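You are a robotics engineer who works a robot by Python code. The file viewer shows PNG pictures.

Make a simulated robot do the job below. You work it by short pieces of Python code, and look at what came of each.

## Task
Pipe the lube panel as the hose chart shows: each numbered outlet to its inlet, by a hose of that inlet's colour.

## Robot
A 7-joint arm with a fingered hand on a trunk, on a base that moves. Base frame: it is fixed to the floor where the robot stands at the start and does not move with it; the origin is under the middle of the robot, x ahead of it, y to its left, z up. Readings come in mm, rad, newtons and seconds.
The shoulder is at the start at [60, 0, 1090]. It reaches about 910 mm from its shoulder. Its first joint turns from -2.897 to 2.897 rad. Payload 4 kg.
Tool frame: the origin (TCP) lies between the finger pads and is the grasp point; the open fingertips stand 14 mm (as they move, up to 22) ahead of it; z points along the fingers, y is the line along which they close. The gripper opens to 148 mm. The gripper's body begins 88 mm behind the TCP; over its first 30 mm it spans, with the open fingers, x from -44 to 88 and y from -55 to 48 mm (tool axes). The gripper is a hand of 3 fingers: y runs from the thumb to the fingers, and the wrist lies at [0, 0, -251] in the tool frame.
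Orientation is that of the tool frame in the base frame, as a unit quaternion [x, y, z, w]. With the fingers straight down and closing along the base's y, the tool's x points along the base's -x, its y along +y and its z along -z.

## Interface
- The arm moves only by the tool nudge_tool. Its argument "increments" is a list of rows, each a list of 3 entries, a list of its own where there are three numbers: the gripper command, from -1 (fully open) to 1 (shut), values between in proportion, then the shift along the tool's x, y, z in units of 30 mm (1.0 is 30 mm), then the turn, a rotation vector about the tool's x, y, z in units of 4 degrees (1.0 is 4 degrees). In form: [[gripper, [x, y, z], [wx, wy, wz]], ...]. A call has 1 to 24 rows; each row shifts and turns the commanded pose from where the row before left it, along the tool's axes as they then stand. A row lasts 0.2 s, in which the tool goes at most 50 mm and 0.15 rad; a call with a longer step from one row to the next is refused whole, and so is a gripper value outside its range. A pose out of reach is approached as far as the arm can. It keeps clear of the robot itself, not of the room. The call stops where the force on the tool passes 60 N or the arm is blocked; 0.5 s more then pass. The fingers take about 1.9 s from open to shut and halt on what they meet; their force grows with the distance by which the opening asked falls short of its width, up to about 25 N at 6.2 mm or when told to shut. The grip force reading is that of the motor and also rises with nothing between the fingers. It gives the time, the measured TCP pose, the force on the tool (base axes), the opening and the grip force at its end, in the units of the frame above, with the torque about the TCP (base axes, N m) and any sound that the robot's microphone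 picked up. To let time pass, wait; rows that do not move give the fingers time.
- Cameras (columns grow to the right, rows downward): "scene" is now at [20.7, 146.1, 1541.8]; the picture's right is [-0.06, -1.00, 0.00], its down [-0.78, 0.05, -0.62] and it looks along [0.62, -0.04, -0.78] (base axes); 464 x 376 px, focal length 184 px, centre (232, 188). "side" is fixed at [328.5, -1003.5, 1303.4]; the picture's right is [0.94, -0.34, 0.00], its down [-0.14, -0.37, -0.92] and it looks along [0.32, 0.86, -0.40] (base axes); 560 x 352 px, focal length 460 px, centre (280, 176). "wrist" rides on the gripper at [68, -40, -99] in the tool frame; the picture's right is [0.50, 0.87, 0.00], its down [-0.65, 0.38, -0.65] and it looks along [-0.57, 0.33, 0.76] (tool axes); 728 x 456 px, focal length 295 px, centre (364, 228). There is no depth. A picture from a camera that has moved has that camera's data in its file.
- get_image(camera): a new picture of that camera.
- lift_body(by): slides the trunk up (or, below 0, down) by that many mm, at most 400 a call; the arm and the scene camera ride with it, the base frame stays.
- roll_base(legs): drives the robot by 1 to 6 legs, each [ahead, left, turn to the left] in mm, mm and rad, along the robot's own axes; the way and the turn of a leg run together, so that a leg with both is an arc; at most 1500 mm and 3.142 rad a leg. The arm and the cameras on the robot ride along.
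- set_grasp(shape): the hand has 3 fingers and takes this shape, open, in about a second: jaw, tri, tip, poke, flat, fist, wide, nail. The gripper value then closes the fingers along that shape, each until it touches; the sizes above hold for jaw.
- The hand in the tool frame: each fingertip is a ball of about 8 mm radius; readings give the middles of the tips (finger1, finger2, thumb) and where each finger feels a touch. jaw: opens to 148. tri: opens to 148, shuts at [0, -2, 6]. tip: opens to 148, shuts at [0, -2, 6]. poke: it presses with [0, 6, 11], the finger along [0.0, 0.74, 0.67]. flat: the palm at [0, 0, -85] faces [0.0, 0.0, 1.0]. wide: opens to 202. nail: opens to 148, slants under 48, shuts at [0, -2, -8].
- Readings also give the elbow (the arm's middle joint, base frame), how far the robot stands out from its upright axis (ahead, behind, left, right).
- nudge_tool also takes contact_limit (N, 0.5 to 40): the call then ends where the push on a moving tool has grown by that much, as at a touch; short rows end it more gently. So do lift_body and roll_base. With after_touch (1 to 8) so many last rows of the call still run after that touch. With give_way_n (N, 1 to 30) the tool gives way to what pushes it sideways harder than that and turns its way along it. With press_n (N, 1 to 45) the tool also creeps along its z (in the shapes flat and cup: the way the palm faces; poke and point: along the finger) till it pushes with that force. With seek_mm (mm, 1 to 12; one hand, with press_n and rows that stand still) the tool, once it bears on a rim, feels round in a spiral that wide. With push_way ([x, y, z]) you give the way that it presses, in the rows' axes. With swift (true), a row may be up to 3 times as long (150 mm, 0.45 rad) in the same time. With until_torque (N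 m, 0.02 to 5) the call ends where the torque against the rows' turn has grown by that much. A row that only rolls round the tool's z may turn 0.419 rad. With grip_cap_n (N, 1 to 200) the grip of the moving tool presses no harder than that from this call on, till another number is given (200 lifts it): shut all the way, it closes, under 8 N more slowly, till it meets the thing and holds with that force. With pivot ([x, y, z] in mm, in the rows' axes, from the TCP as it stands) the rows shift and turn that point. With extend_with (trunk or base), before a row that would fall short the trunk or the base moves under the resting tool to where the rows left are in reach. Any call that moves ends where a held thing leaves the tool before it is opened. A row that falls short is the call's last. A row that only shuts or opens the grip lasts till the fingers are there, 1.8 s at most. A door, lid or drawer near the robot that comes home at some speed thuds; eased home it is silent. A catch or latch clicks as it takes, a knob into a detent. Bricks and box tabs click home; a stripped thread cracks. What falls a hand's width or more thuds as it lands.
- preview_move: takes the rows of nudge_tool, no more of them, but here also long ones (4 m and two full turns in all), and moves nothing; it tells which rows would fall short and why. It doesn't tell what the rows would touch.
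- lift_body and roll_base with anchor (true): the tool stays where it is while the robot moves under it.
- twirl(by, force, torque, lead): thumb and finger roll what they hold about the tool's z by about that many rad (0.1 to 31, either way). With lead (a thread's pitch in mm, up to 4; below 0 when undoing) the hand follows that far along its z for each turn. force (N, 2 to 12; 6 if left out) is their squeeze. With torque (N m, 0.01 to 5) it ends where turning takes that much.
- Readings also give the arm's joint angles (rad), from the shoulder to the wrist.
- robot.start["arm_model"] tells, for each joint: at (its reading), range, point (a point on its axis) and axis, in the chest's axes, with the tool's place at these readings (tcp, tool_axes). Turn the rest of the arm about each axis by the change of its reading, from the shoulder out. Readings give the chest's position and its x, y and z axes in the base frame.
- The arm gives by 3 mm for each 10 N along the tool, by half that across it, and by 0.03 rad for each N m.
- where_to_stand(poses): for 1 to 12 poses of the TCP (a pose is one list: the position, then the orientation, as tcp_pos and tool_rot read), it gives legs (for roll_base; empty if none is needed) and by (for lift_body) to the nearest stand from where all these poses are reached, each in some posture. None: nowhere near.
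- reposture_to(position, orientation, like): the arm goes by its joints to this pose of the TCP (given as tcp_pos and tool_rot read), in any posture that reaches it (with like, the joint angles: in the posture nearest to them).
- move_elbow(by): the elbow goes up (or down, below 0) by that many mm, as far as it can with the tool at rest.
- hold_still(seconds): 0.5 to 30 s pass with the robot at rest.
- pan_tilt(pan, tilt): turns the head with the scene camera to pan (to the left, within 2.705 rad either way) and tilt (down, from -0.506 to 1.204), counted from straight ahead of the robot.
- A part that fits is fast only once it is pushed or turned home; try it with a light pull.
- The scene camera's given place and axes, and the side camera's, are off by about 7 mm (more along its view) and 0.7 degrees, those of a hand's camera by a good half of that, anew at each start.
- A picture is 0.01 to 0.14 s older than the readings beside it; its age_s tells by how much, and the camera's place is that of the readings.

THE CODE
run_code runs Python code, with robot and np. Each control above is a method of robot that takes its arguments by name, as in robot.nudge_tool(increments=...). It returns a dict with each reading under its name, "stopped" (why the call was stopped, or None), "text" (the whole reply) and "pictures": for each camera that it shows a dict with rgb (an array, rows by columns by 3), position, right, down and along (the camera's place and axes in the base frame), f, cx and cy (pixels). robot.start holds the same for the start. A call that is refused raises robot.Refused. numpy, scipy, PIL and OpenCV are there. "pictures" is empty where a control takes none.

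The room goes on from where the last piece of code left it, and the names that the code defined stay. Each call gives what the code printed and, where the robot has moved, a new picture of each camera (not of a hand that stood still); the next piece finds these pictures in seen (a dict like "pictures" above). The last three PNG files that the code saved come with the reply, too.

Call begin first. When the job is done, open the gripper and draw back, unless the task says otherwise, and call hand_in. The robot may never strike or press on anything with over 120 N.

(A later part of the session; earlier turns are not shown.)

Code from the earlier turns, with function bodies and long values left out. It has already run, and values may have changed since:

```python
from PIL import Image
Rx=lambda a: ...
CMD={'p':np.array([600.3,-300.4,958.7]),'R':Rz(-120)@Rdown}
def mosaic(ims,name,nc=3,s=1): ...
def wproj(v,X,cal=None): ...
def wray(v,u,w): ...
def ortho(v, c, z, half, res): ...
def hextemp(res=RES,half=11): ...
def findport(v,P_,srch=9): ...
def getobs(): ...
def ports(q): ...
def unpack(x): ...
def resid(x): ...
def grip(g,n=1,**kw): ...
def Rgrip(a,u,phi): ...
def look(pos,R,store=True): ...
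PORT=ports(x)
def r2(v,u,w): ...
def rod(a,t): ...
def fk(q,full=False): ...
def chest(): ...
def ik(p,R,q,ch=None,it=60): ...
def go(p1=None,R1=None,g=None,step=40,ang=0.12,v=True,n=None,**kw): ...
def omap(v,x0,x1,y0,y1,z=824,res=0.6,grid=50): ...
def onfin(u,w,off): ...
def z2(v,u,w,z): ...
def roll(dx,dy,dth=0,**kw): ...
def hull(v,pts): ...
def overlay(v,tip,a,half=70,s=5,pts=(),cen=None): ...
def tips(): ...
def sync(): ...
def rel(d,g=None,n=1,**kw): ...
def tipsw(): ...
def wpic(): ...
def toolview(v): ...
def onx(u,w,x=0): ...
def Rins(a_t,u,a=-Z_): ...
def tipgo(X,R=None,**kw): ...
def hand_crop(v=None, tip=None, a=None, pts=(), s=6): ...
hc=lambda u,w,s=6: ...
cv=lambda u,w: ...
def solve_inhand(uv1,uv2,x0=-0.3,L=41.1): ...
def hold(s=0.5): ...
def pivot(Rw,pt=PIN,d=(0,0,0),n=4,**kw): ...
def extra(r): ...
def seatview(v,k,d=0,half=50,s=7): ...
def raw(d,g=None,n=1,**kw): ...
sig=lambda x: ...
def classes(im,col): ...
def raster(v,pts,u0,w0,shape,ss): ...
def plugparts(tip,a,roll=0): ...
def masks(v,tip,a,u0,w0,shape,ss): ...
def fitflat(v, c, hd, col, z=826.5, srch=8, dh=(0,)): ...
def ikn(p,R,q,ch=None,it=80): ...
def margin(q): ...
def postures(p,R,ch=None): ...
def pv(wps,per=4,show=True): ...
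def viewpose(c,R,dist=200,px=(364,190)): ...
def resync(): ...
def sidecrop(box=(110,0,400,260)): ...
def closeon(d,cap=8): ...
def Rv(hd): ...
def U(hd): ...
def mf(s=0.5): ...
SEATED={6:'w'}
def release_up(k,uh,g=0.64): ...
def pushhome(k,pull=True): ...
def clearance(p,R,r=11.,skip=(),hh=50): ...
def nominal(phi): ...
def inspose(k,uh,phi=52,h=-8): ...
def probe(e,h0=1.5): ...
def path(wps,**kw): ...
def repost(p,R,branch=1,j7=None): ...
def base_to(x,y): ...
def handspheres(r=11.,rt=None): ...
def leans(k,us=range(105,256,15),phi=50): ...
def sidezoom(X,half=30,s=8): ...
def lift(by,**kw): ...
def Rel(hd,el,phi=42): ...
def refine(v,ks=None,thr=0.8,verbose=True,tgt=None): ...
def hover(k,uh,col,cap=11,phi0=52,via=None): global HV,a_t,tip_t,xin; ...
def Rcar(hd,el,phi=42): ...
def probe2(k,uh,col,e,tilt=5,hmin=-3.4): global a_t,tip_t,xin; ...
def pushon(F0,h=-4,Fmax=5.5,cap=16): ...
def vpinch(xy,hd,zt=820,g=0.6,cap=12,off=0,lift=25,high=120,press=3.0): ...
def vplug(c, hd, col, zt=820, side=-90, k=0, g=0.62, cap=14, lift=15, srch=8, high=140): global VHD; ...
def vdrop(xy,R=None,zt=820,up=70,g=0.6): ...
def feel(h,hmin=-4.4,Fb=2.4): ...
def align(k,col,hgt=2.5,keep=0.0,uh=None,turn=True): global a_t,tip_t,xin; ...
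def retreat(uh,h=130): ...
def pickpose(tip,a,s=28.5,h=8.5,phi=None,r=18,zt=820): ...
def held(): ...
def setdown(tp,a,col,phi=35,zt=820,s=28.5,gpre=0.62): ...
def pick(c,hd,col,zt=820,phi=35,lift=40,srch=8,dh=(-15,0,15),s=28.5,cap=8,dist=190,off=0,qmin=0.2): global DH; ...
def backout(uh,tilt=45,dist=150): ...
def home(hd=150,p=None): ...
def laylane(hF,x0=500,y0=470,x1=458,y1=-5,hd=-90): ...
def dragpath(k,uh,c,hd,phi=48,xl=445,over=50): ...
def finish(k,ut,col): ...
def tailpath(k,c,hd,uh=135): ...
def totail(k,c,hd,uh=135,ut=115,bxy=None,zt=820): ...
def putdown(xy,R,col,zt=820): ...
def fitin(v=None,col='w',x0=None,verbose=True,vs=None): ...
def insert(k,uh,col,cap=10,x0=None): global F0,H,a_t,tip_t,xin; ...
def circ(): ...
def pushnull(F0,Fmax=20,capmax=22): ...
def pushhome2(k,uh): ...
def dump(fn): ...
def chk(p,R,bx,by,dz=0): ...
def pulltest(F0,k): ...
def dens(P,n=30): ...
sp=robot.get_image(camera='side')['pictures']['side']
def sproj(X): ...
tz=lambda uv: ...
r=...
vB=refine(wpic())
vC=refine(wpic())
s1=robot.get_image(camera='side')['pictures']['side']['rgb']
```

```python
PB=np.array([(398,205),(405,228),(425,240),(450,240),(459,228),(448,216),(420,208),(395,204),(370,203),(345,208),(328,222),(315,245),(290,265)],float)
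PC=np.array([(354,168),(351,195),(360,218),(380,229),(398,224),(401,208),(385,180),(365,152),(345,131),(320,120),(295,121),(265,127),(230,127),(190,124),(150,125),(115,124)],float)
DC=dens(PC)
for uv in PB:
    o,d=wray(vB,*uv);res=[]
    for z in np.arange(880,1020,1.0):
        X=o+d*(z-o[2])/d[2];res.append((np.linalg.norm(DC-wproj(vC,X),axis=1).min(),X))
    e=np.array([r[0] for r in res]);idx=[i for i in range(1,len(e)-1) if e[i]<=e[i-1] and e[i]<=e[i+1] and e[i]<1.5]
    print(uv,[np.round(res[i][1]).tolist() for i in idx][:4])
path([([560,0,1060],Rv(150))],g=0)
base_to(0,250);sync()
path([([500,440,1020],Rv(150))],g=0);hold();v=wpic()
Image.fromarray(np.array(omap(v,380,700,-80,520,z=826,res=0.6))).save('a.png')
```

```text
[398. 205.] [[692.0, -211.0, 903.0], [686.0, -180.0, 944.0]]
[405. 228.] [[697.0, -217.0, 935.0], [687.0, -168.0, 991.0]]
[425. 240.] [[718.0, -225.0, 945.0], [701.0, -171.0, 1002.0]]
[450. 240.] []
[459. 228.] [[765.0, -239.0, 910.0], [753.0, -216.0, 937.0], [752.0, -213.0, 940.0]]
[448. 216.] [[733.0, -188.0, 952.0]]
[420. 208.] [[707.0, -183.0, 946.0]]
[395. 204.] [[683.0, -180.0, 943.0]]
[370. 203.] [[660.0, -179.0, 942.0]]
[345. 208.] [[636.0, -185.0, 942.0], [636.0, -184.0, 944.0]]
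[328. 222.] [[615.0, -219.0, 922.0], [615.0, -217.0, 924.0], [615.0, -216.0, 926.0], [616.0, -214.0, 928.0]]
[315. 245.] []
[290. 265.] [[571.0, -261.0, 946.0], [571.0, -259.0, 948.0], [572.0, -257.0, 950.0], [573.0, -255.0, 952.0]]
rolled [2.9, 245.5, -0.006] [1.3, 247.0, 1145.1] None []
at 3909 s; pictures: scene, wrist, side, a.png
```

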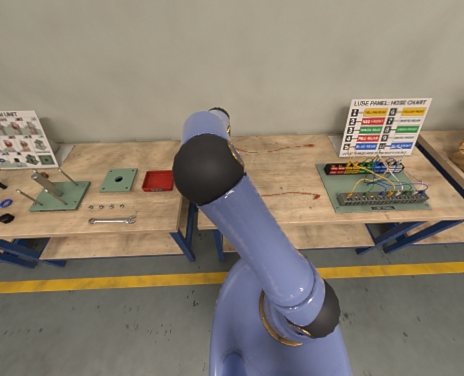

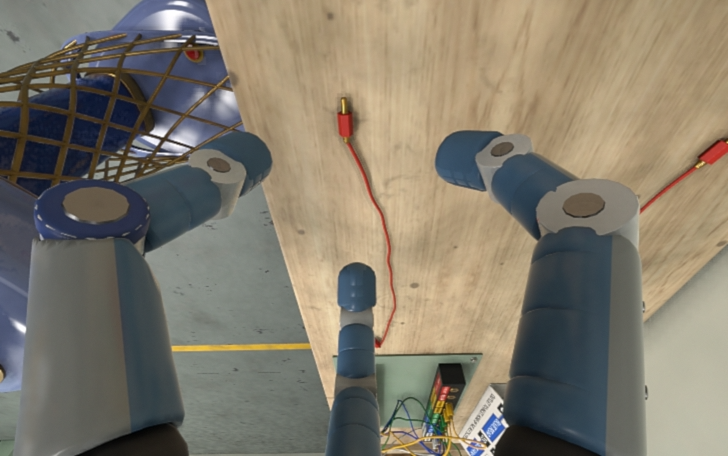

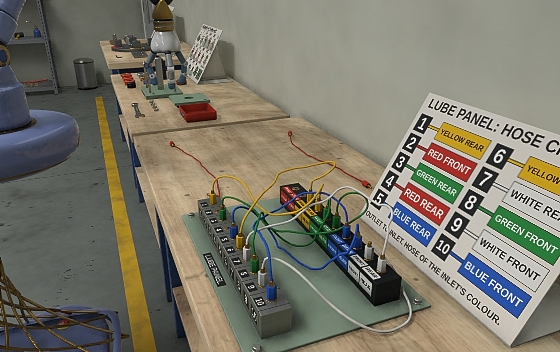

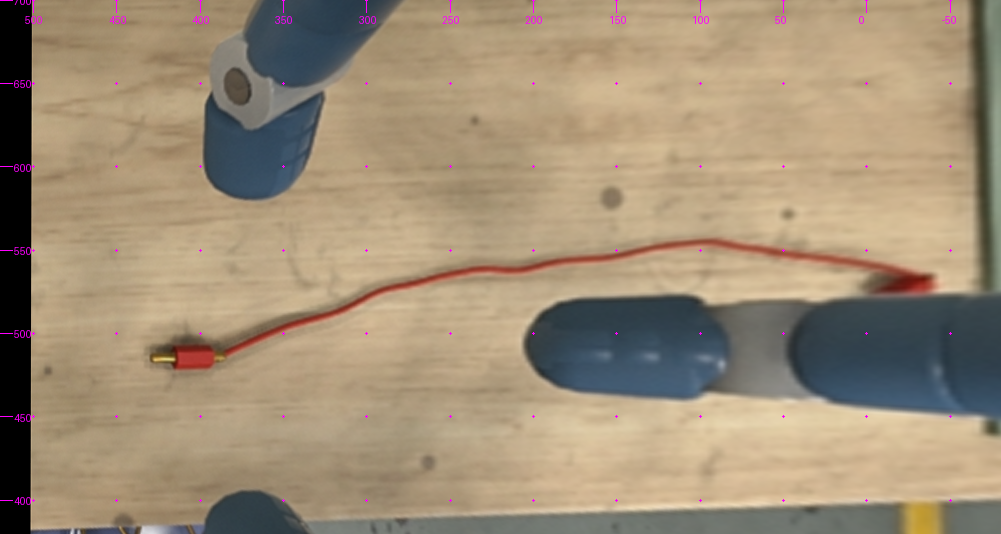

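```python
tp,a,q=fitflat(v,[486,403],90,'r',srch=8,dh=(-10,0,10));c=(tp-24.15*a)[:2];hd=np.degrees(np.arctan2(a[1],a[0]))
base_to(0,150);sync()
DH=6;p,R=pickpose(tp,a,phi=35);vp=viewpose([c[0],c[1],826.5],R,190);DH=0
r=pv([(vp+[0,0,50],R),(vp,R),(p,R)],per=5)
if 'every row' in r['text']: pick(c,hd,'r',off=6)
```

```text
fit r centre [486.15 405.45] hd 91.6 q 0.56
rolled [-3.1, 152.3, -0.008] [-0.7, 152.2, 1145.4] None []
PV: every row is in reach
fingertips at the last pose, as now bent (base frame): [[525.0, 398.0, 817.0], [448.0, 388.0, 818.0], [481.0, 432.0, 873.0]]
fit r centre [486.   406.42] hd 92.4 q 0.55
finger z [828.02 827.56] dz 0.1 [[23.0, 18.1, 10.8], [-22.5, 18.2, 10.6], None]
fit r centre [484.32 404.91] hd 91.6 q 0.55
correction [-0.19 -1.49  0.  ] dh -1.0
w 14.6 ff 7.7 tips [[13.2, 3.0, 4.2], [-12.6, 2.9, 3.0], [0.2, -8.7, 3.1]] touch [[8.3, 4.7, 5.8], [-6.4, 4.9, 5.2], [0.6, -3.6, 7.0]] F [-0.05, -0.57, 2.67]
   z [829.52 830.32 839.74]
w 14.1 ff 8.6 tips [[11.5, 2.8, 4.0], [-10.2, 3.2, 4.0], [-0.3, -8.6, 1.2]] touch [[6.3, 5.1, 7.5], [-5.6, 4.7, 6.6], None] F [-0.7, 0.2, -0.4]
at 3946 s; pictures: scene, wrist, side, a.png
```

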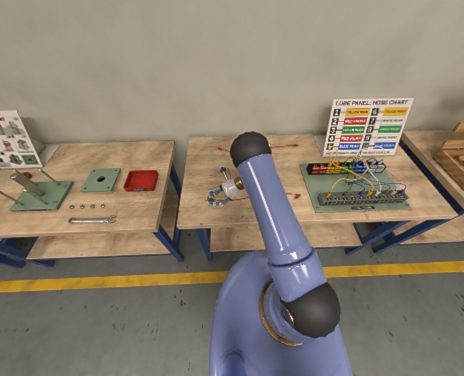

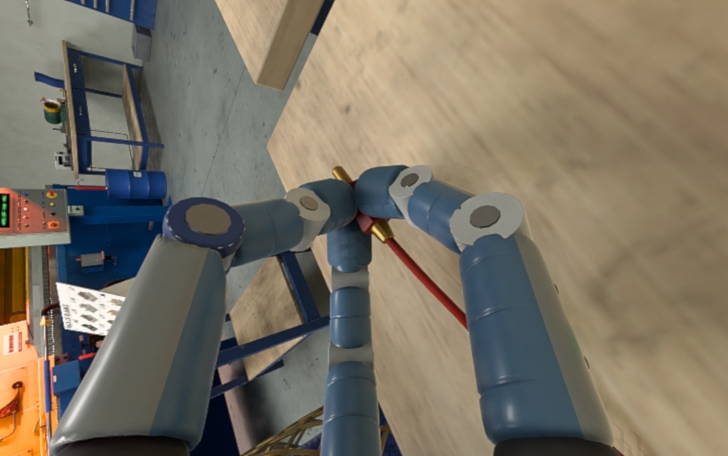

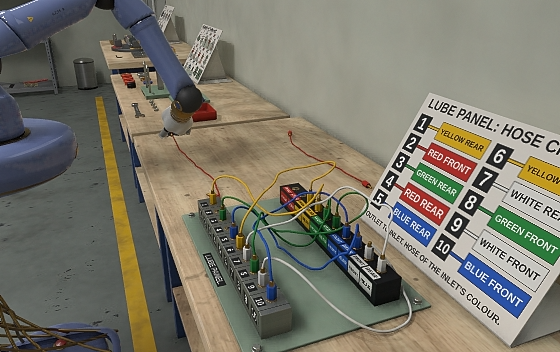

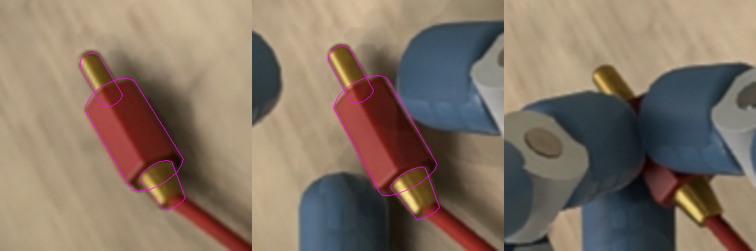

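```python
grip(1,2,grip_cap_n=11)
v=wpic();tip_t,a_t,xin=fitin(v,'r');ims=[hand_crop(v,tip_t,a_t,s=3)]
go(CMD['p']+[20,15,25],v=False,step=15)
roll(70,0,anchor=True);hold();sync()
wps=[([540,490,940],Rel(100,-3)),([580,570,1070],Rel(105,-10))]
r=pv(wps,per=6)
if 'every row' in r['text']:
    path(wps,step=15,ang=0.06);hold();tips()
    v=wpic();tip_t,a_t,xin=fitin(v,'r');ims.append(hand_crop(v,tip_t,a_t,s=3))
mosaic(ims,'a.png',2,1)
```

```text
inhand [-0.8  6.2  9.2] phi 41.8 yaw 1.3 score 53
rolled [71.8, 152.1, -0.007] [68.8, 152.7, 1144.7] None ['touch: [[6.5, 4.5, 8.0], [-6.1, 3.5, 6.7], -]']
PV: every row is in reach
fingertips at the last pose, as now bent (base frame): [[591.0, 573.0, 1066.0], [571.0, 567.0, 1066.0], [579.0, 576.0, 1073.0]]
w 14.7 ff 11.2 tips [[11.5, 3.0, 3.1], [-10.2, 2.0, 3.5], [0.0, -7.6, 0.9]] touch [[5.9, 3.4, 8.2], [-6.3, 3.8, 7.5], None] F [-0.14, -0.04, -0.31]
inhand [-0.8  6.2  9.5] phi 47.6 yaw 0.5 score 24
at 3957 s; pictures: scene, wrist, side, a.png
```

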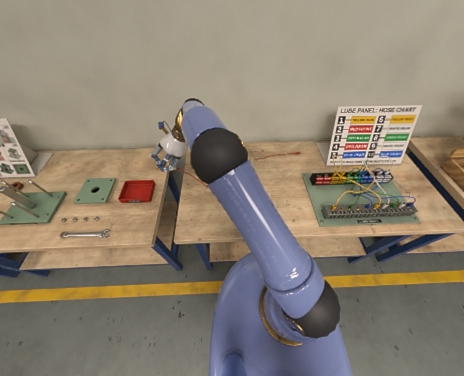

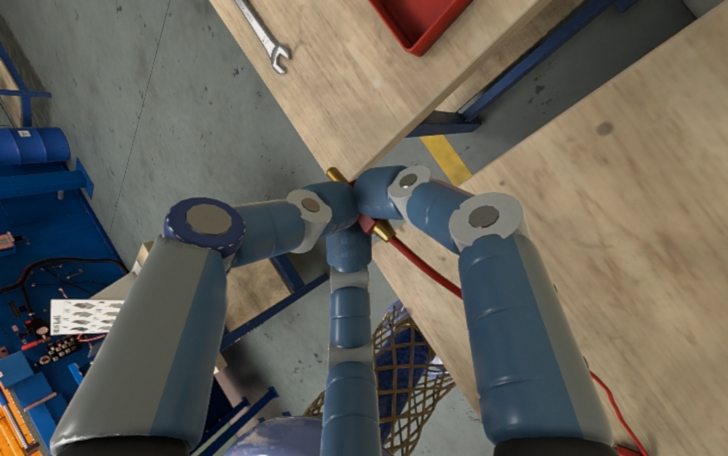

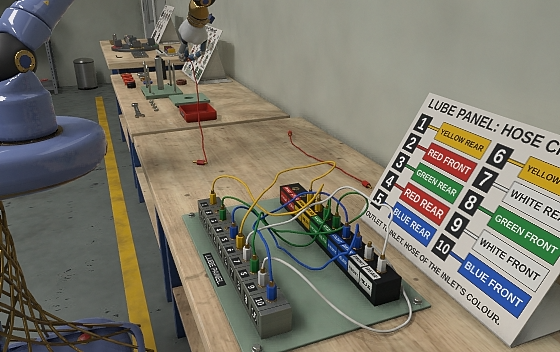

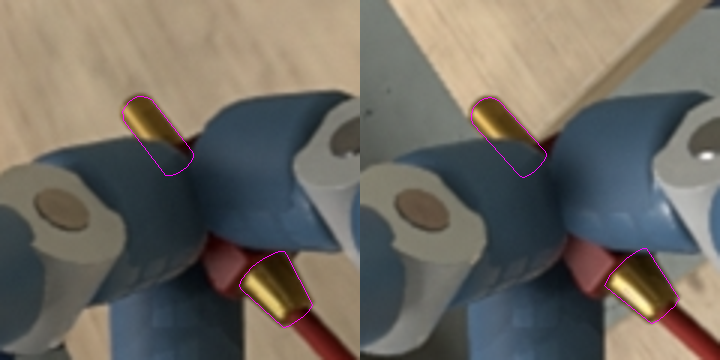

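```python
def sray(u,w,z=826):
    d=np.array(sp['along'])+np.array(sp['right'])*(u-sp['cx'])/sp['f']+np.array(sp['down'])*(w-sp['cy'])/sp['f'];o=np.array(sp['position']);return o+d*(z-o[2])/d[2]
print(sray(200,162))
k=11;yk=PORT[k][1];pi,Ri=inspose(k,135,48,30)
leans(11,range(105,166,15))
wps=[([590,580,1120],Rel(105,-10)),([620,450,1080],Rel(115,-25)),([650,300,1020],Rel(128,-45))]
r=pv(wps,per=6)
if 'every row' in r['text']:
    path(wps,step=15,ang=0.06);hold();tips()
    roll(0,-170,anchor=True);hold();sync()
    wps=[([690,120,990],Rel(135,-80)),([690,yk+165,965],Rel(135,-90)),(pi+[-12,60,8],Ri)]
    r=pv(wps,per=6)
```

```text
[531.42 203.48 826.  ]
105 held ('f30', 'ib', 12.8) open ('f150', 'ib', 18.3) tripod ('f150', 12, 12.1)
120 held ('f30', 'ib', 12.8) open ('f150', 'ib', 18.3) tripod ('f150', 12, 5.7)
135 held ('f30', 'ib', 12.8) open ('f150', 12, 14.4) tripod ('f150', 12, -0.7)
150 held ('f30', 'ib', 12.8) open ('f150', 12, 10.4) tripod ('f150', 12, -6.9)
165 held ('f150', 12, 11.2) open ('f150', 12, 6.6) tripod ('f150', 12, -2.7)
PV: every row is in reach
fingertips at the last pose, as now bent (base frame): [[660.0, 306.0, 1017.0], [644.0, 293.0, 1017.0], [646.0, 306.0, 1019.0]]
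w 14.7 ff 11.4 tips [[9.0, 2.0, 3.8], [-10.2, 2.0, 3.5], [0.0, -7.6, 0.9]] touch [[5.9, 4.0, 8.2], [-6.0, 3.8, 6.5], None] F [0.16, 0.14, -0.22]
rolled [66.1, -19.6, -0.009] [67.5, -16.0, 1145.0] None ['touch: [[5.4, 3.3, 8.3], [-6.2, 4.0, 8.4], -]']
PV: every row is in reach
fingertips at the last pose, as now bent (base frame): [[679.0, -101.0, 936.0], [664.0, -115.0, 936.0], [666.0, -103.0, 931.0]]
at 3968 s; pictures: scene, wrist, side
```

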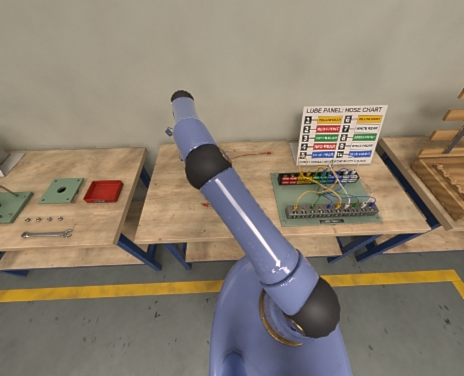

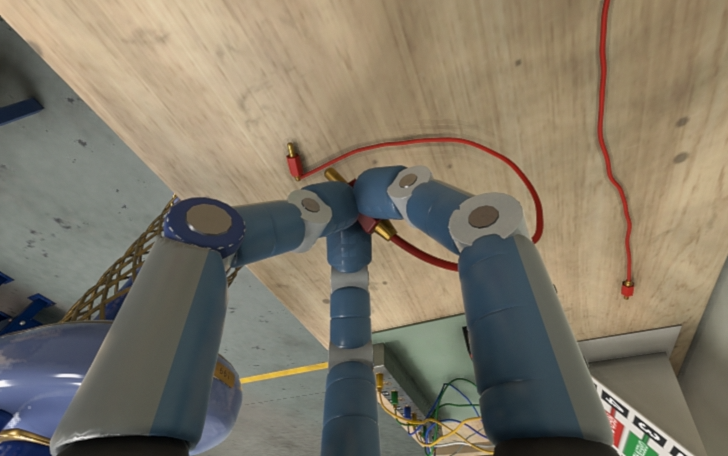

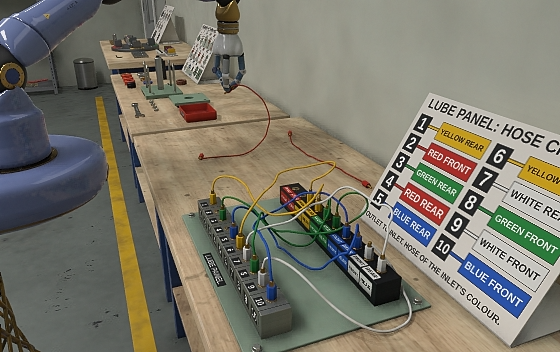

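```python
path(wps,step=15,ang=0.06);hold();tips()
v=wpic();tip_t,a_t,xin=fitin(v,'r');mosaic([hand_crop(v,tip_t,a_t,s=3)],'a.png',1,1)
s1=robot.get_image(camera='side')['pictures']['side']['rgb']
Image.fromarray(s1).crop((190,100,390,270)).resize((1000,850),Image.BICUBIC).save('b.png')
```

```text
w 11.9 ff 10.5 tips [[9.4, 2.3, 4.4], [-9.4, 2.1, 4.8], [0.0, -5.8, 2.5]] touch [[6.3, 4.2, 7.8], [-5.8, 3.8, 9.0], None] F [-0.2, -0.16, -0.39]
inhand [-0.5  6.3  9.8] phi 55.0 yaw 2.1 score 53
at 3976 s; pictures: scene, wrist, side, a.png, b.png
```

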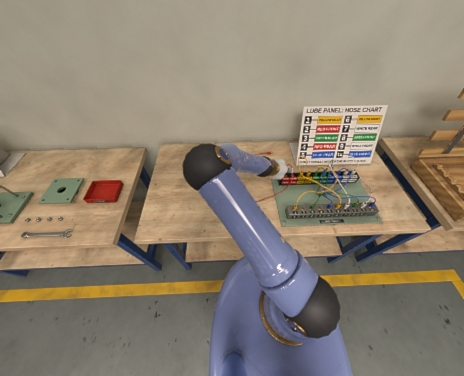

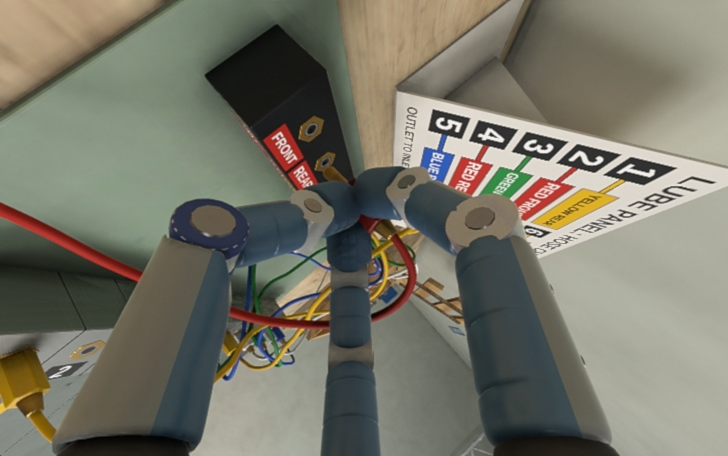

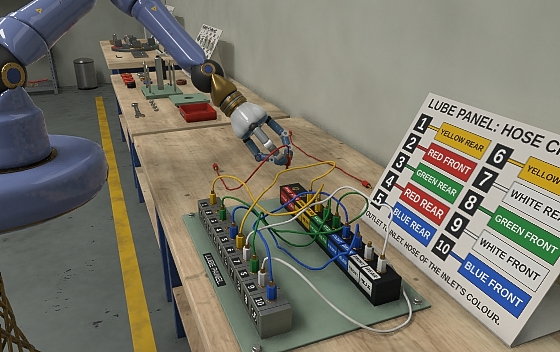

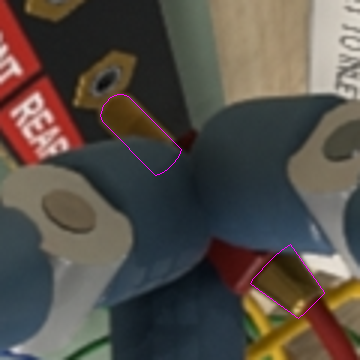

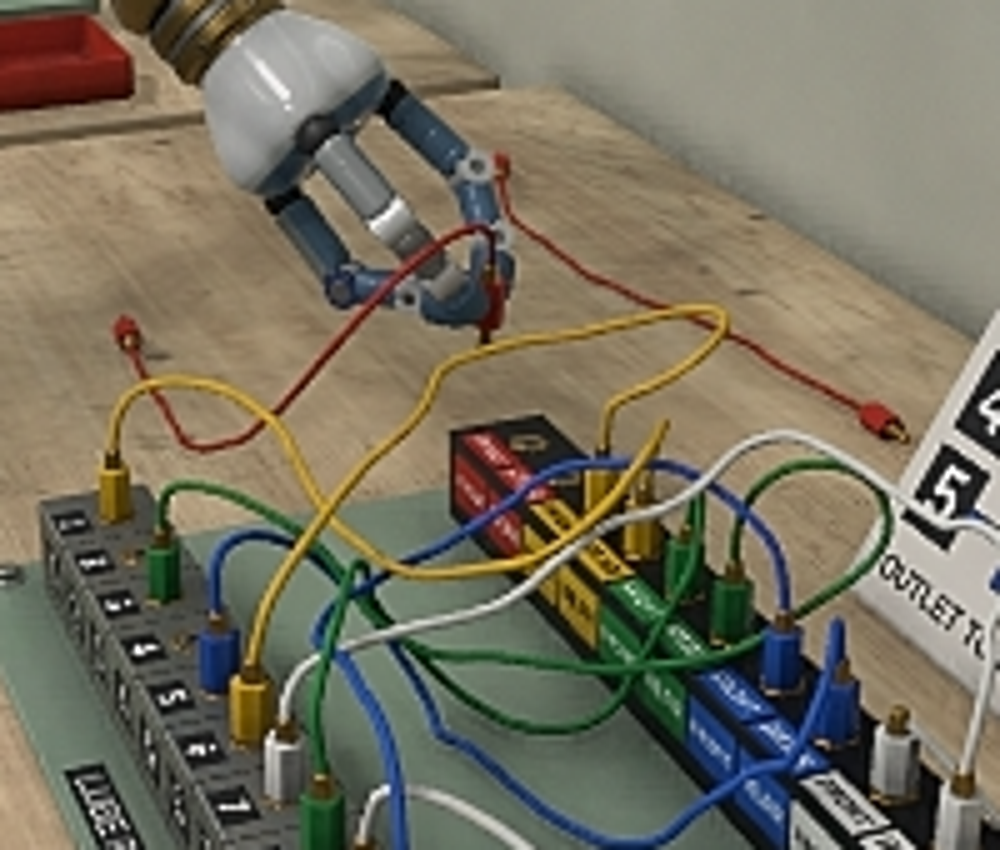

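```python
go(CMD['p']+[6,-20,-14],v=False,step=10)
ok=insert(11,135,'r');print(ok)
```

```text
inhand [-0.5  6.   9.5] phi 52.8 yaw 3.2 score 59
keep 1 clear [('f270', 'ib', 4.4), ('f30', 'ib', 16.8), ('f150', 'ib', 17.9)]
inhand [-0.4  6.1  9.5] phi 52.9 yaw 3.4 score 63
  e [-1.01 -2.55  6.88] a [-0.01  0.01 -1.  ]
inhand [-0.6  6.6  9.3] phi 48.9 yaw 1.4 score 51
  e [ 0.92 -1.95  3.95] a [ 0.01 -0.06 -1.  ]
feel [(0.5, 2.1), (-0.5, 3.8)] [0.22 0.19 3.81]
inhand [-0.7  7.1  9.3] phi 47.1 yaw 0.9 score 49
  e [-0.36  0.47  4.85] a [ 0.02 -0.09 -1.  ]
feel [(0.5, 0.8), (-0.5, 0.8), (-1.5, 2.1), (-2.5, 2.7), (-3.5, 3.0)] [ 0.46 -0.65  2.98]
w 9.4 ff 9.6 tips [[9.7, 3.1, 4.9], [-10.3, 2.6, 4.2], [0.0, -5.8, 2.5]] touch [[6.3, 3.4, 9.5], [-6.0, 4.0, 9.1], None] F [0.26, -0.59, 2.73]
 pivot [ 0.36 -0.69  3.68]
pushon [(-5.5, 5.3), (-6.8, 3.7), (-8.1, 4.3), (-9.4, 6.1), (-10.7, 8.0)] [ 0.1  -1.7   8.04]
w 8.2 ff 14.0 tips [[9.6, 4.2, 4.8], [-9.6, 2.9, 4.8], [-0.8, -5.1, 2.6]] touch [[5.2, 5.9, 8.6], [-6.1, 5.0, 8.5], None] F [-0.1, -1.64, 7.79]
True
at 4001 s; pictures: scene, wrist, side, b.png
```

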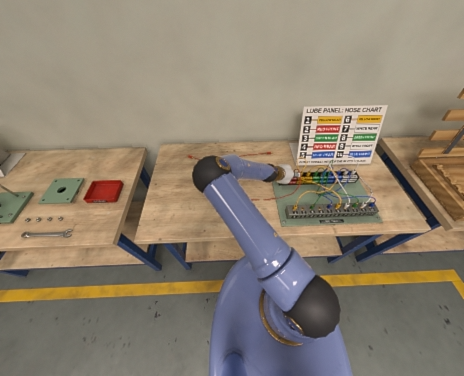

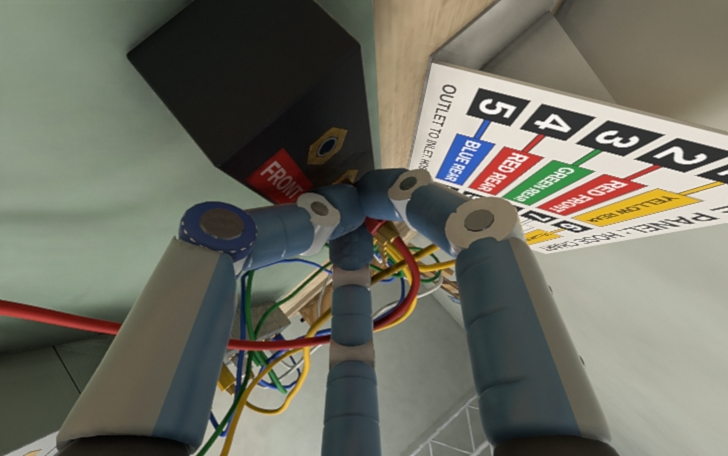

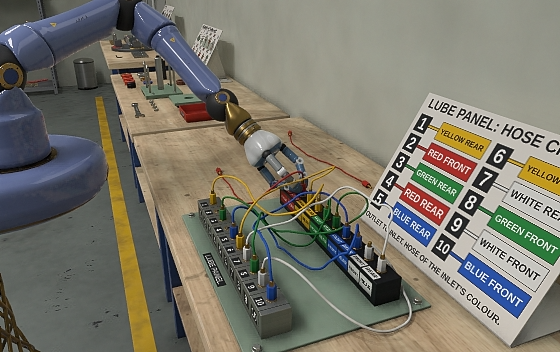

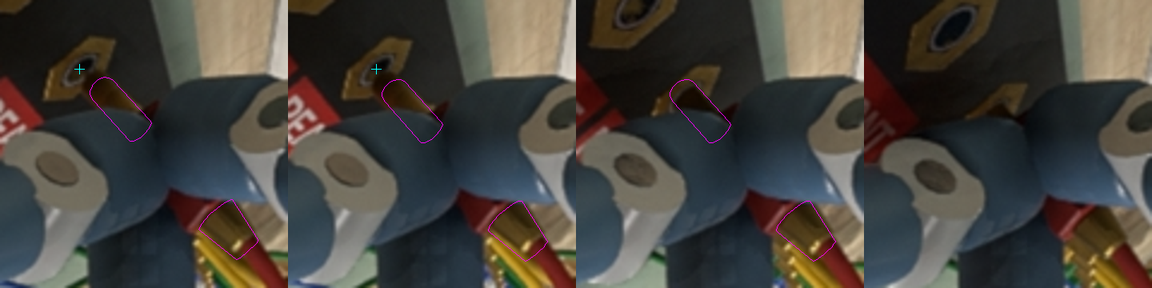

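```python
raw([0,0,1.5]);release_up(11,113,g=0.66);v=refine(wpic());mosaic([seatview(v,11,4,half=45,s=5)],'a.png',1,1)
```

```text
t 4005.8 p [687.3, -165.6, 900.3] F [-0.4, 0.0, 0.0] w 25.6 ff 0.1 stop None
   err [ 0.96 -0.39 -5.87] [-0.22  0.17  0.26]
refine [(10, 0.99)] [-0.06 -0.16  0.04] res 0.00
at 4008 s; pictures: scene, wrist, side, a.png
```

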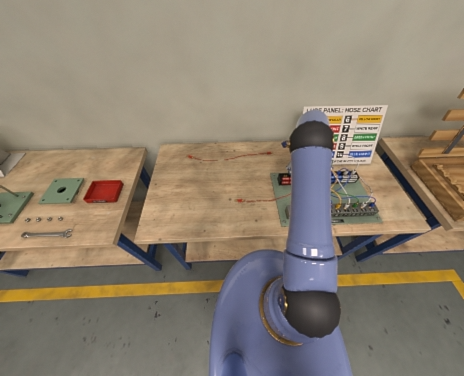

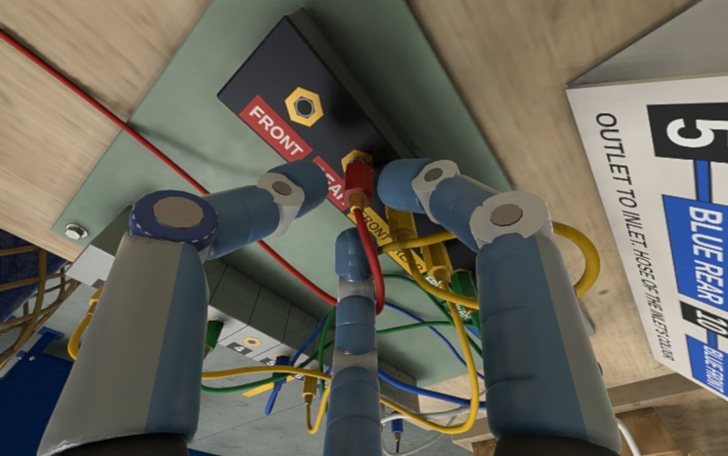

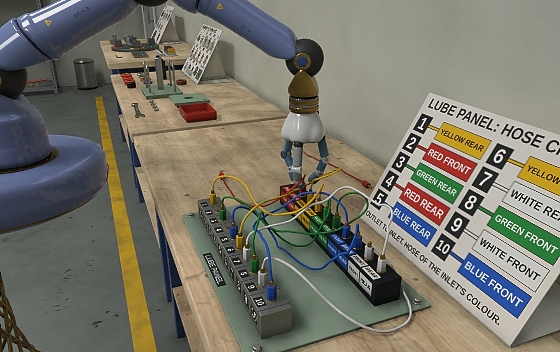

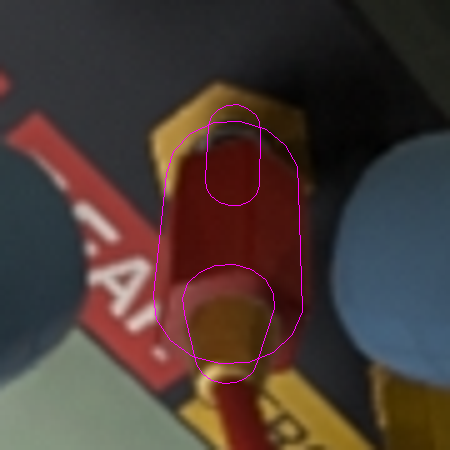

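```python
ok,ims=pushhome2(11,113);mosaic(ims,'a.png',2,1)
if ok: SEATED[11]='r'
```

```text
refine [(10, 0.99)] [-0.06 -0.16  0.04] res 0.00
refine [(10, 0.96)] [ 1.18 -0.38 -0.28] res 0.02
w 5.0 ff 14.1 tips [[9.5, 5.6, 6.8], [-11.5, 5.7, 7.0], [0.4, -9.6, 6.7]] touch [[5.4, 3.7, 7.3], [-8.0, 3.2, 5.8], [0.4, -5.4, 6.2]] F [0.93, -0.29, 0.32]
(array([-1.02,  1.57]), np.float64(11.26358512561911), array([ 20.94, 158.51, -82.76]))
([0.5, -0.1, 2.5], -0.2, [-1.0, 1.6], [21.0, 159.0, -83.0], [])
([0.8, -0.0, 4.8], -0.5, [-1.0, 2.0], [27.0, 167.0, -83.0], [])
([1.5, 0.2, 6.7], -0.2, [-1.3, 1.8], [30.0, 165.0, -82.0], [])
([0.5, 0.5, 8.5], -0.6, [-1.7, 2.0], [28.0, 169.0, -80.0], [])
([0.8, 0.3, 10.4], -1.9, [-1.3, 1.8], [30.0, 163.0, -81.0], [])
([1.4, 0.2, 11.2], -2.9, [-0.9, 1.6], [32.0, 169.0, -83.0], [])
([0.8, 0.4, 12.6], -3.5, [-1.1, 1.7], [31.0, 169.0, -83.0], [])
([1.4, 0.2, 9.2], -7.1, [-1.2, 1.3], [30.0, 172.0, -83.0], ['heard: snap'])
([0.4, 0.5, 9.9], -7.5, [-1.0, 1.1], [38.0, 171.0, -85.0], [])
([1.5, 1.8, 12.9], -7.7, [-1.0, 1.1], [38.0, 171.0, -85.0], [])
([0.6, 1.1, 16.8], -7.8, [-1.3, 2.4], [32.0, 178.0, -83.0], [])
  pull [-0.27  0.57 -3.06] 3.6
refine [(10, 0.93)] [-0.19 -0.89  0.21] res 0.02
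SNAP
at 4035 s; pictures: scene, wrist, side, a.png
```

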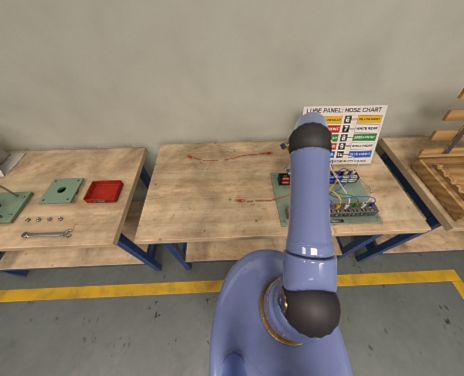

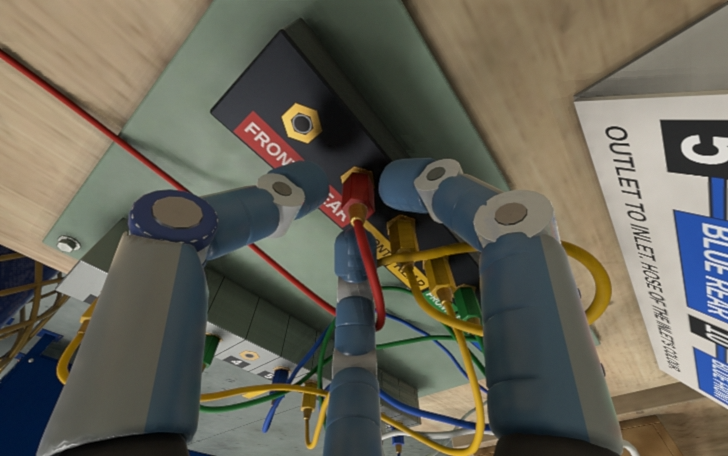

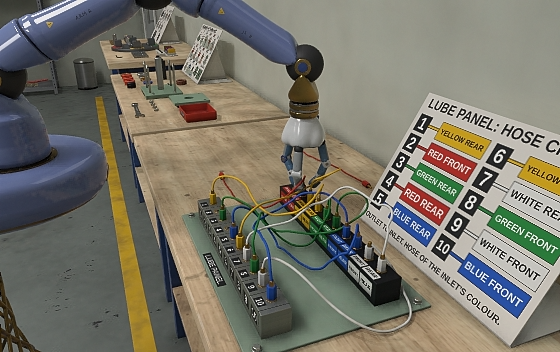

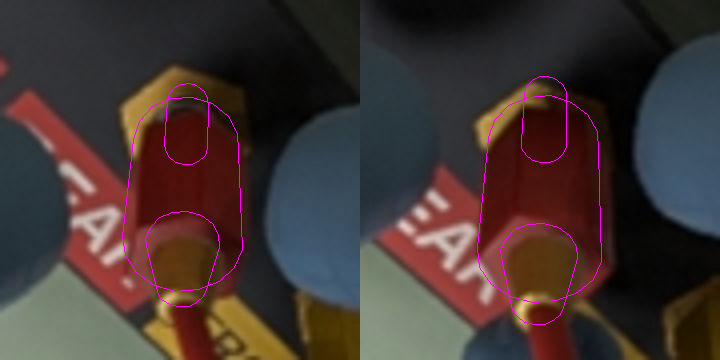

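```python
ok=backout(108);print(ok)
if ok:
    path([([640,60,1020],Rel(130,-70)),([590,200,1020],Rv(150))],g=0);hold();v=wpic()
    Image.fromarray(np.array(omap(v,420,870,-200,280,z=826,res=0.5))).save('a.png')
```

```text
True
at 4049 s; pictures: scene, wrist, side, a.png
```

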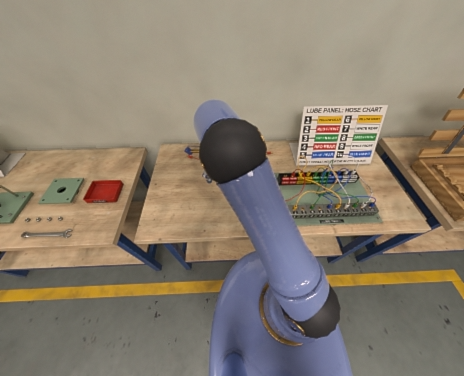

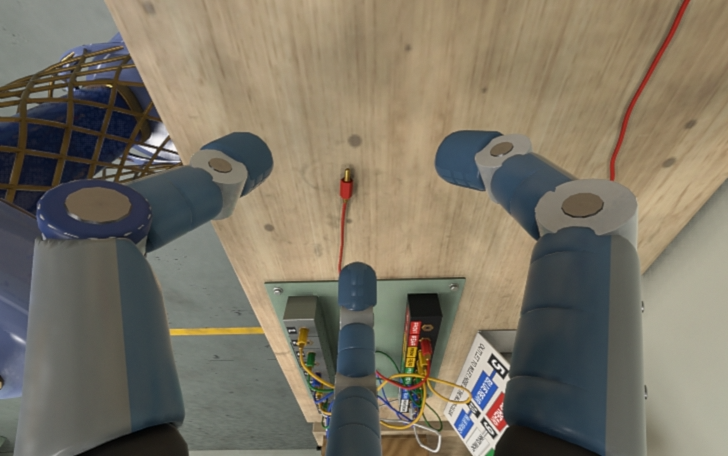

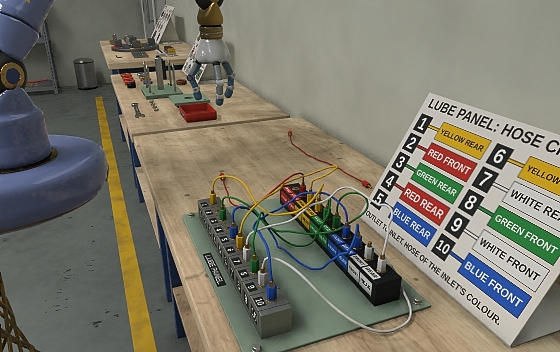

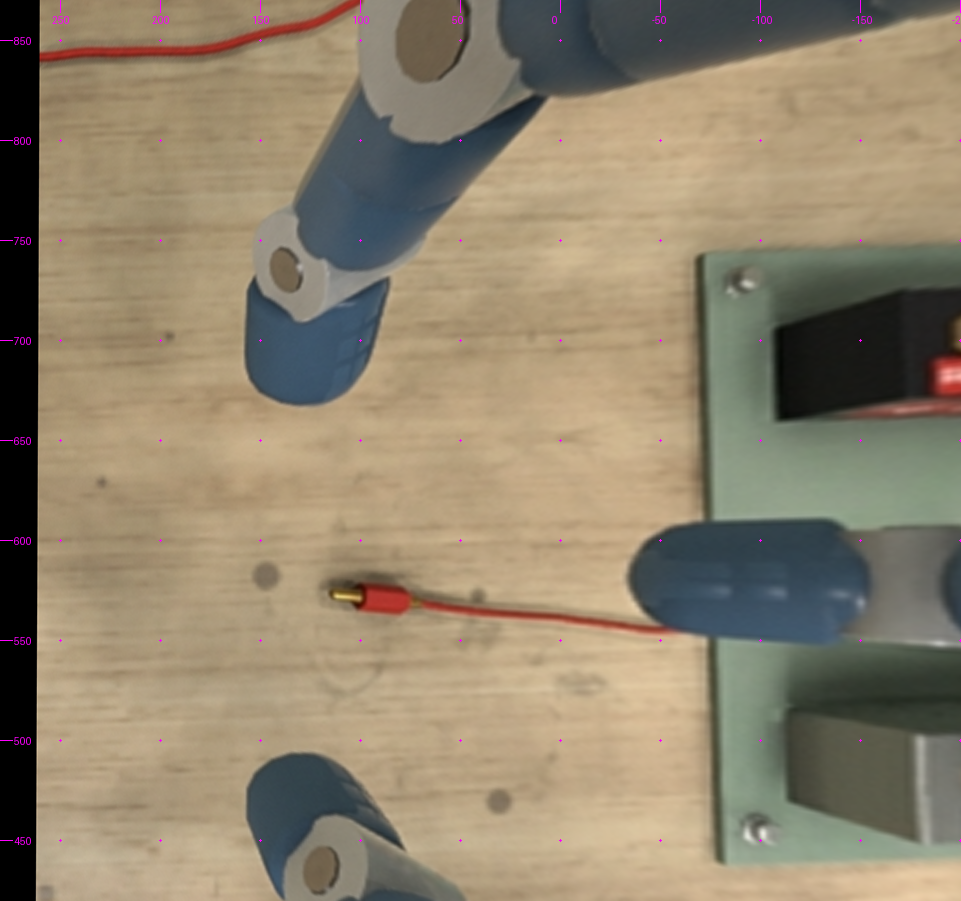

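```python
tp,a,q=fitflat(v,[571,89],86,'r',srch=8,dh=(-10,0,10));c=(tp-24.15*a)[:2];hd=np.degrees(np.arctan2(a[1],a[0]))
DH=8;p,R=pickpose(tp,a,phi=35);vp=viewpose([c[0],c[1],826.5],R,190);DH=0
print(p,vp,p-251*R[:,2],vp-251*R[:,2])
r=pv([(vp+[0,0,50],R),(vp,R),(p,R)],per=5)
leans(3,range(165,211,10))
if 'every row' in r['text']: pick(c,hd,'r',off=8)
```

```text
fit r centre [570.95  90.41] hd 83.7 q 0.49
[570.46  86.33 839.31] [594.19  49.69 876.64] [ 576.55 -119.19  983.28] [ 600.28 -155.82 1020.61]
PV: every row is in reach
fingertips at the last pose, as now bent (base frame): [[608.0, 79.0, 816.0], [530.0, 77.0, 817.0], [568.0, 117.0, 872.0]]
165 held ('f30', 2, 0.9) open ('f30', 2, 0.2) tripod ('f150', 4, -2.7)
175 held ('f30', 2, 2.9) open ('f30', 2, -0.1) tripod ('f150', 4, 2.1)
185 held ('f150', 4, 4.0) open ('f150', 4, 0.4) tripod ('f30', 2, 3.6)
195 held ('f150', 4, 1.5) open ('f150', 4, -0.2) tripod ('f30', 2, -0.7)
205 held ('f150', 4, 0.7) open ('f150', 4, 1.6) tripod ('f30', 2, -5.6)
fit r centre [569.76  92.5 ] hd 84.4 q 0.59
finger z [828.2  828.02] dz -0.1 [[21.6, 17.8, 11.3], [-22.0, 18.0, 10.9], None]
fit r centre [570.73  91.26] hd 84.1 q 0.51
correction [ 3.17 -0.92  0.  ] dh -0.2
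w 16.2 ff 8.2 tips [[12.7, 3.2, 3.5], [-12.2, 3.7, 3.2], [-0.6, -8.8, 2.4]] touch [[8.3, 5.0, 5.7], [-7.0, 5.8, 5.1], [-0.3, -3.5, 5.7]] F [0.87, -0.61, 2.21]
   z [829.29 829.03 839.77]
w 15.2 ff 8.0 tips [[11.3, 3.4, 4.0], [-11.3, 3.1, 4.3], [-0.6, -8.4, 1.1]] touch [[5.9, 5.5, 5.2], [-6.2, 5.0, 7.0], None] F [-0.6, 0.2, 0.0]
at 4085 s; pictures: scene, wrist, side, a.png
```

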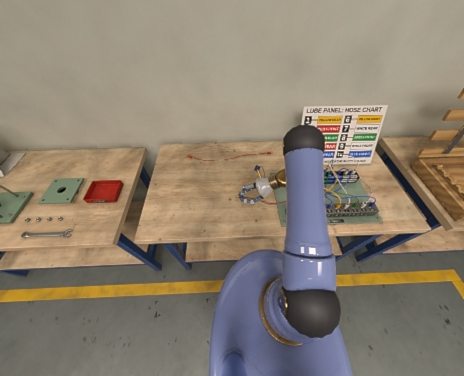

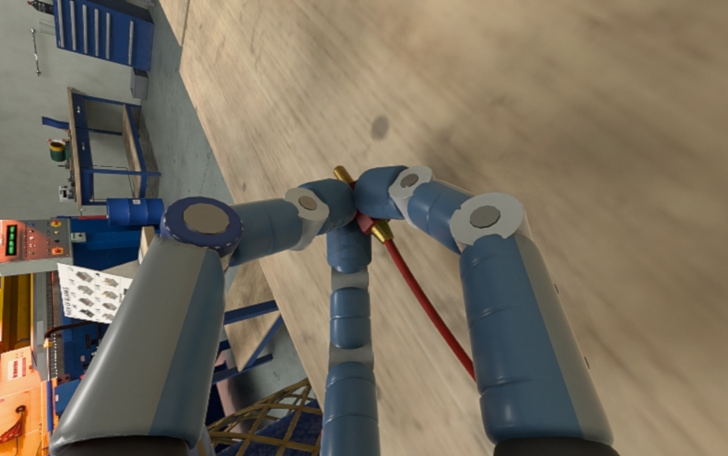

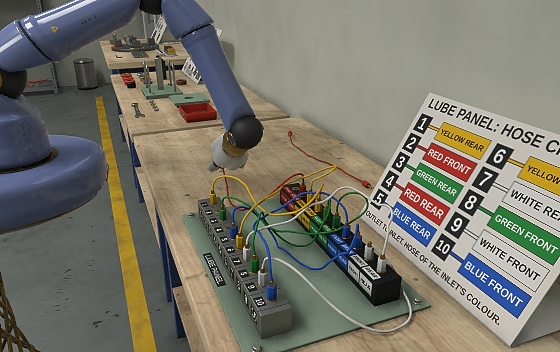

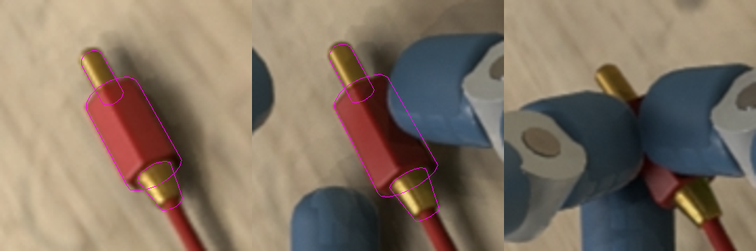

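```python
grip(1,2,grip_cap_n=10)
v=wpic();tip_t,a_t,xin=fitin(v,'r');ims=[hand_crop(v,tip_t,a_t,s=3)]
path([([580,50,910],Rel(98,-15)),([580,10,950],Rel(110,-40))],step=15,ang=0.08);hold();tips()
roll(-135,0,anchor=True);hold();sync()
k=3;yk=PORT[k][1];pi,Ri=inspose(k,182,48,30)
wps=[([545,-70,1040],Rel(150,-65)),([455,yk+95,1020],Rel(178,-65)),([455,yk+3,962],Rel(182,-78)),(pi+[-15,0,5],Ri)]
r=pv(wps,per=6)
if 'every row' in r['text']:
    path(wps[:2],step=15,ang=0.07);hold();tips()
    v=wpic();tip_t,a_t,xin=fitin(v,'r');ims.append(hand_crop(v,tip_t,a_t,s=3))
mosaic(ims,'a.png',2,1)
s1=robot.get_image(camera='side')['pictures']['side']['rgb']
Image.fromarray(s1).crop((160,100,360,270)).resize((1000,850),Image.BICUBIC).save('b.png')
```

```text
inhand [-0.8  6.4  9.4] phi 41.1 yaw 1.5 score 45
w 14.9 ff 9.8 tips [[10.6, 1.4, 2.3], [-10.5, 1.3, 3.1], [-0.5, -6.8, 2.0]] touch [[6.5, 3.5, 6.2], [-6.3, 3.9, 6.5], None] F [0.07, -0.38, -0.17]
rolled [-70.1, -18.4, -0.004] [-68.1, -14.8, 1146.5] None ['touch: [[5.0, 3.1, 7.3], [-6.7, 4.2, 7.0], -]']
PV: every row is in reach
fingertips at the last pose, as now bent (base frame): [[479.0, -244.0, 934.0], [480.0, -264.0, 934.0], [473.0, -255.0, 928.0]]
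w 14.9 ff 10.1 tips [[10.6, 1.4, 2.3], [-10.5, 1.3, 3.1], [-0.5, -6.8, 2.0]] touch [[4.4, 3.2, 7.4], [-6.0, 3.9, 6.7], None] F [0.02, -0.17, -0.38]
inhand [-0.6  6.3 10.2] phi 52.2 yaw 0.3 score 57
at 4104 s; pictures: scene, wrist, side, a.png, b.png
```

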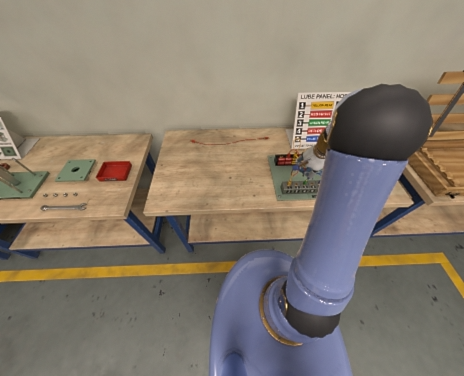

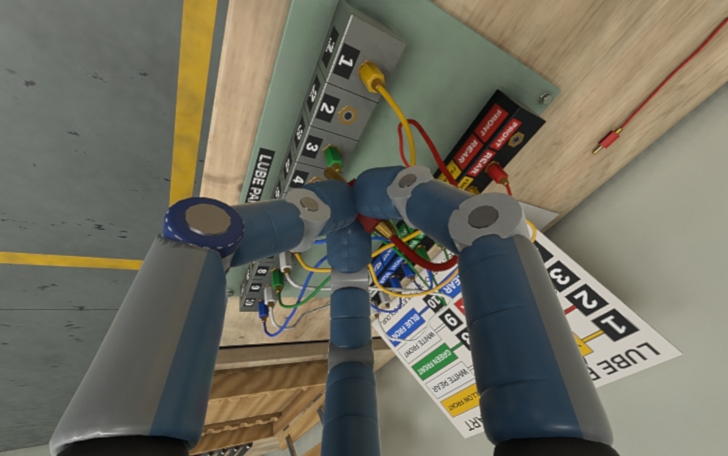

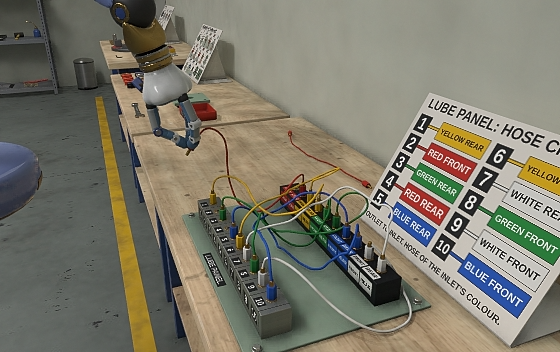

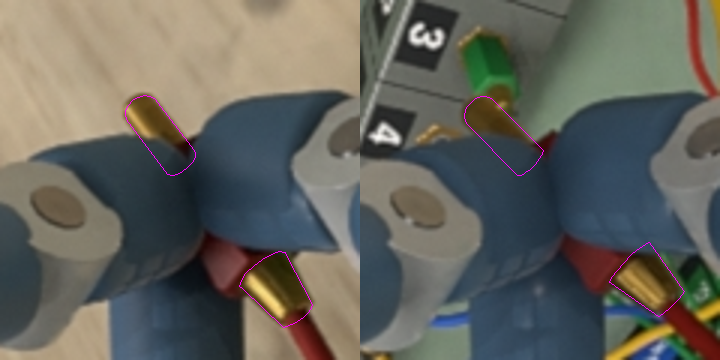

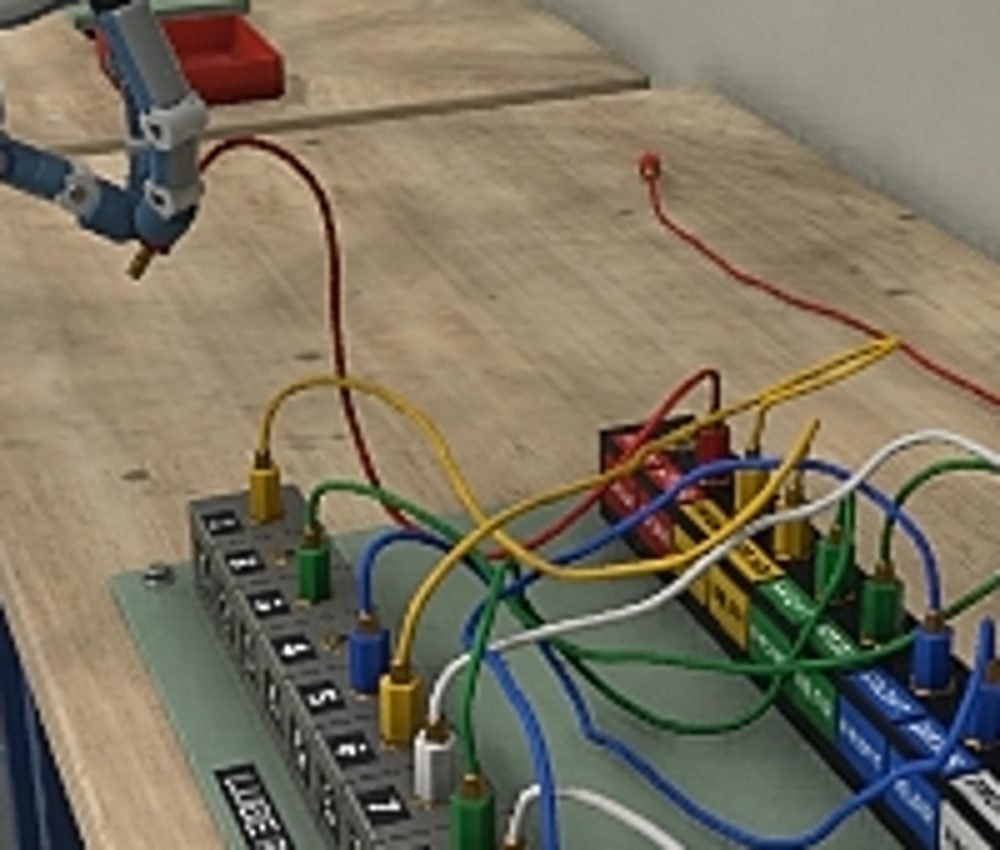

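```python
path(wps[2:],step=12,ang=0.06);hold();tips()
v=wpic();tip_t,a_t,xin=fitin(v,'r');mosaic([hand_crop(v,tip_t,a_t,[PORT[3]],s=3)],'a.png',1,1)
s1=robot.get_image(camera='side')['pictures']['side']['rgb']
Image.fromarray(s1).crop((160,120,340,280)).resize((900,800),Image.BICUBIC).save('b.png')
```

```text
t 4106.2 p [456.4, -228.1, 978.0] F [1.2, -0.2, -0.5] w 15.2 ff 6.7 stop stopped in row 9: the held thing left the tool; the commanded pose is now the measured one
   err [ 1.4  22.66 16.  ] [ 0.06  3.6  -0.88]
   >> touch: [[4.9, 5.3, 8.3], [-5.0, 5.6, 8.0], -]
   >> stopped in row 9: the held thing left the tool; the commanded pose is now the measured one
  (still held, going on)
w 15.2 ff 10.3 tips [[10.0, 2.1, 3.2], [-9.8, 2.8, 3.9], [-0.5, -8.0, 1.3]] touch [[7.2, 4.5, 8.9], [-6.3, 5.2, 9.2], None] F [-0.25, 0.27, 0.09]
inhand [-0.6  6.6 10.6] phi 67.7 yaw -0.5 score 33
at 4110 s; pictures: scene, wrist, side, a.png, b.png
```

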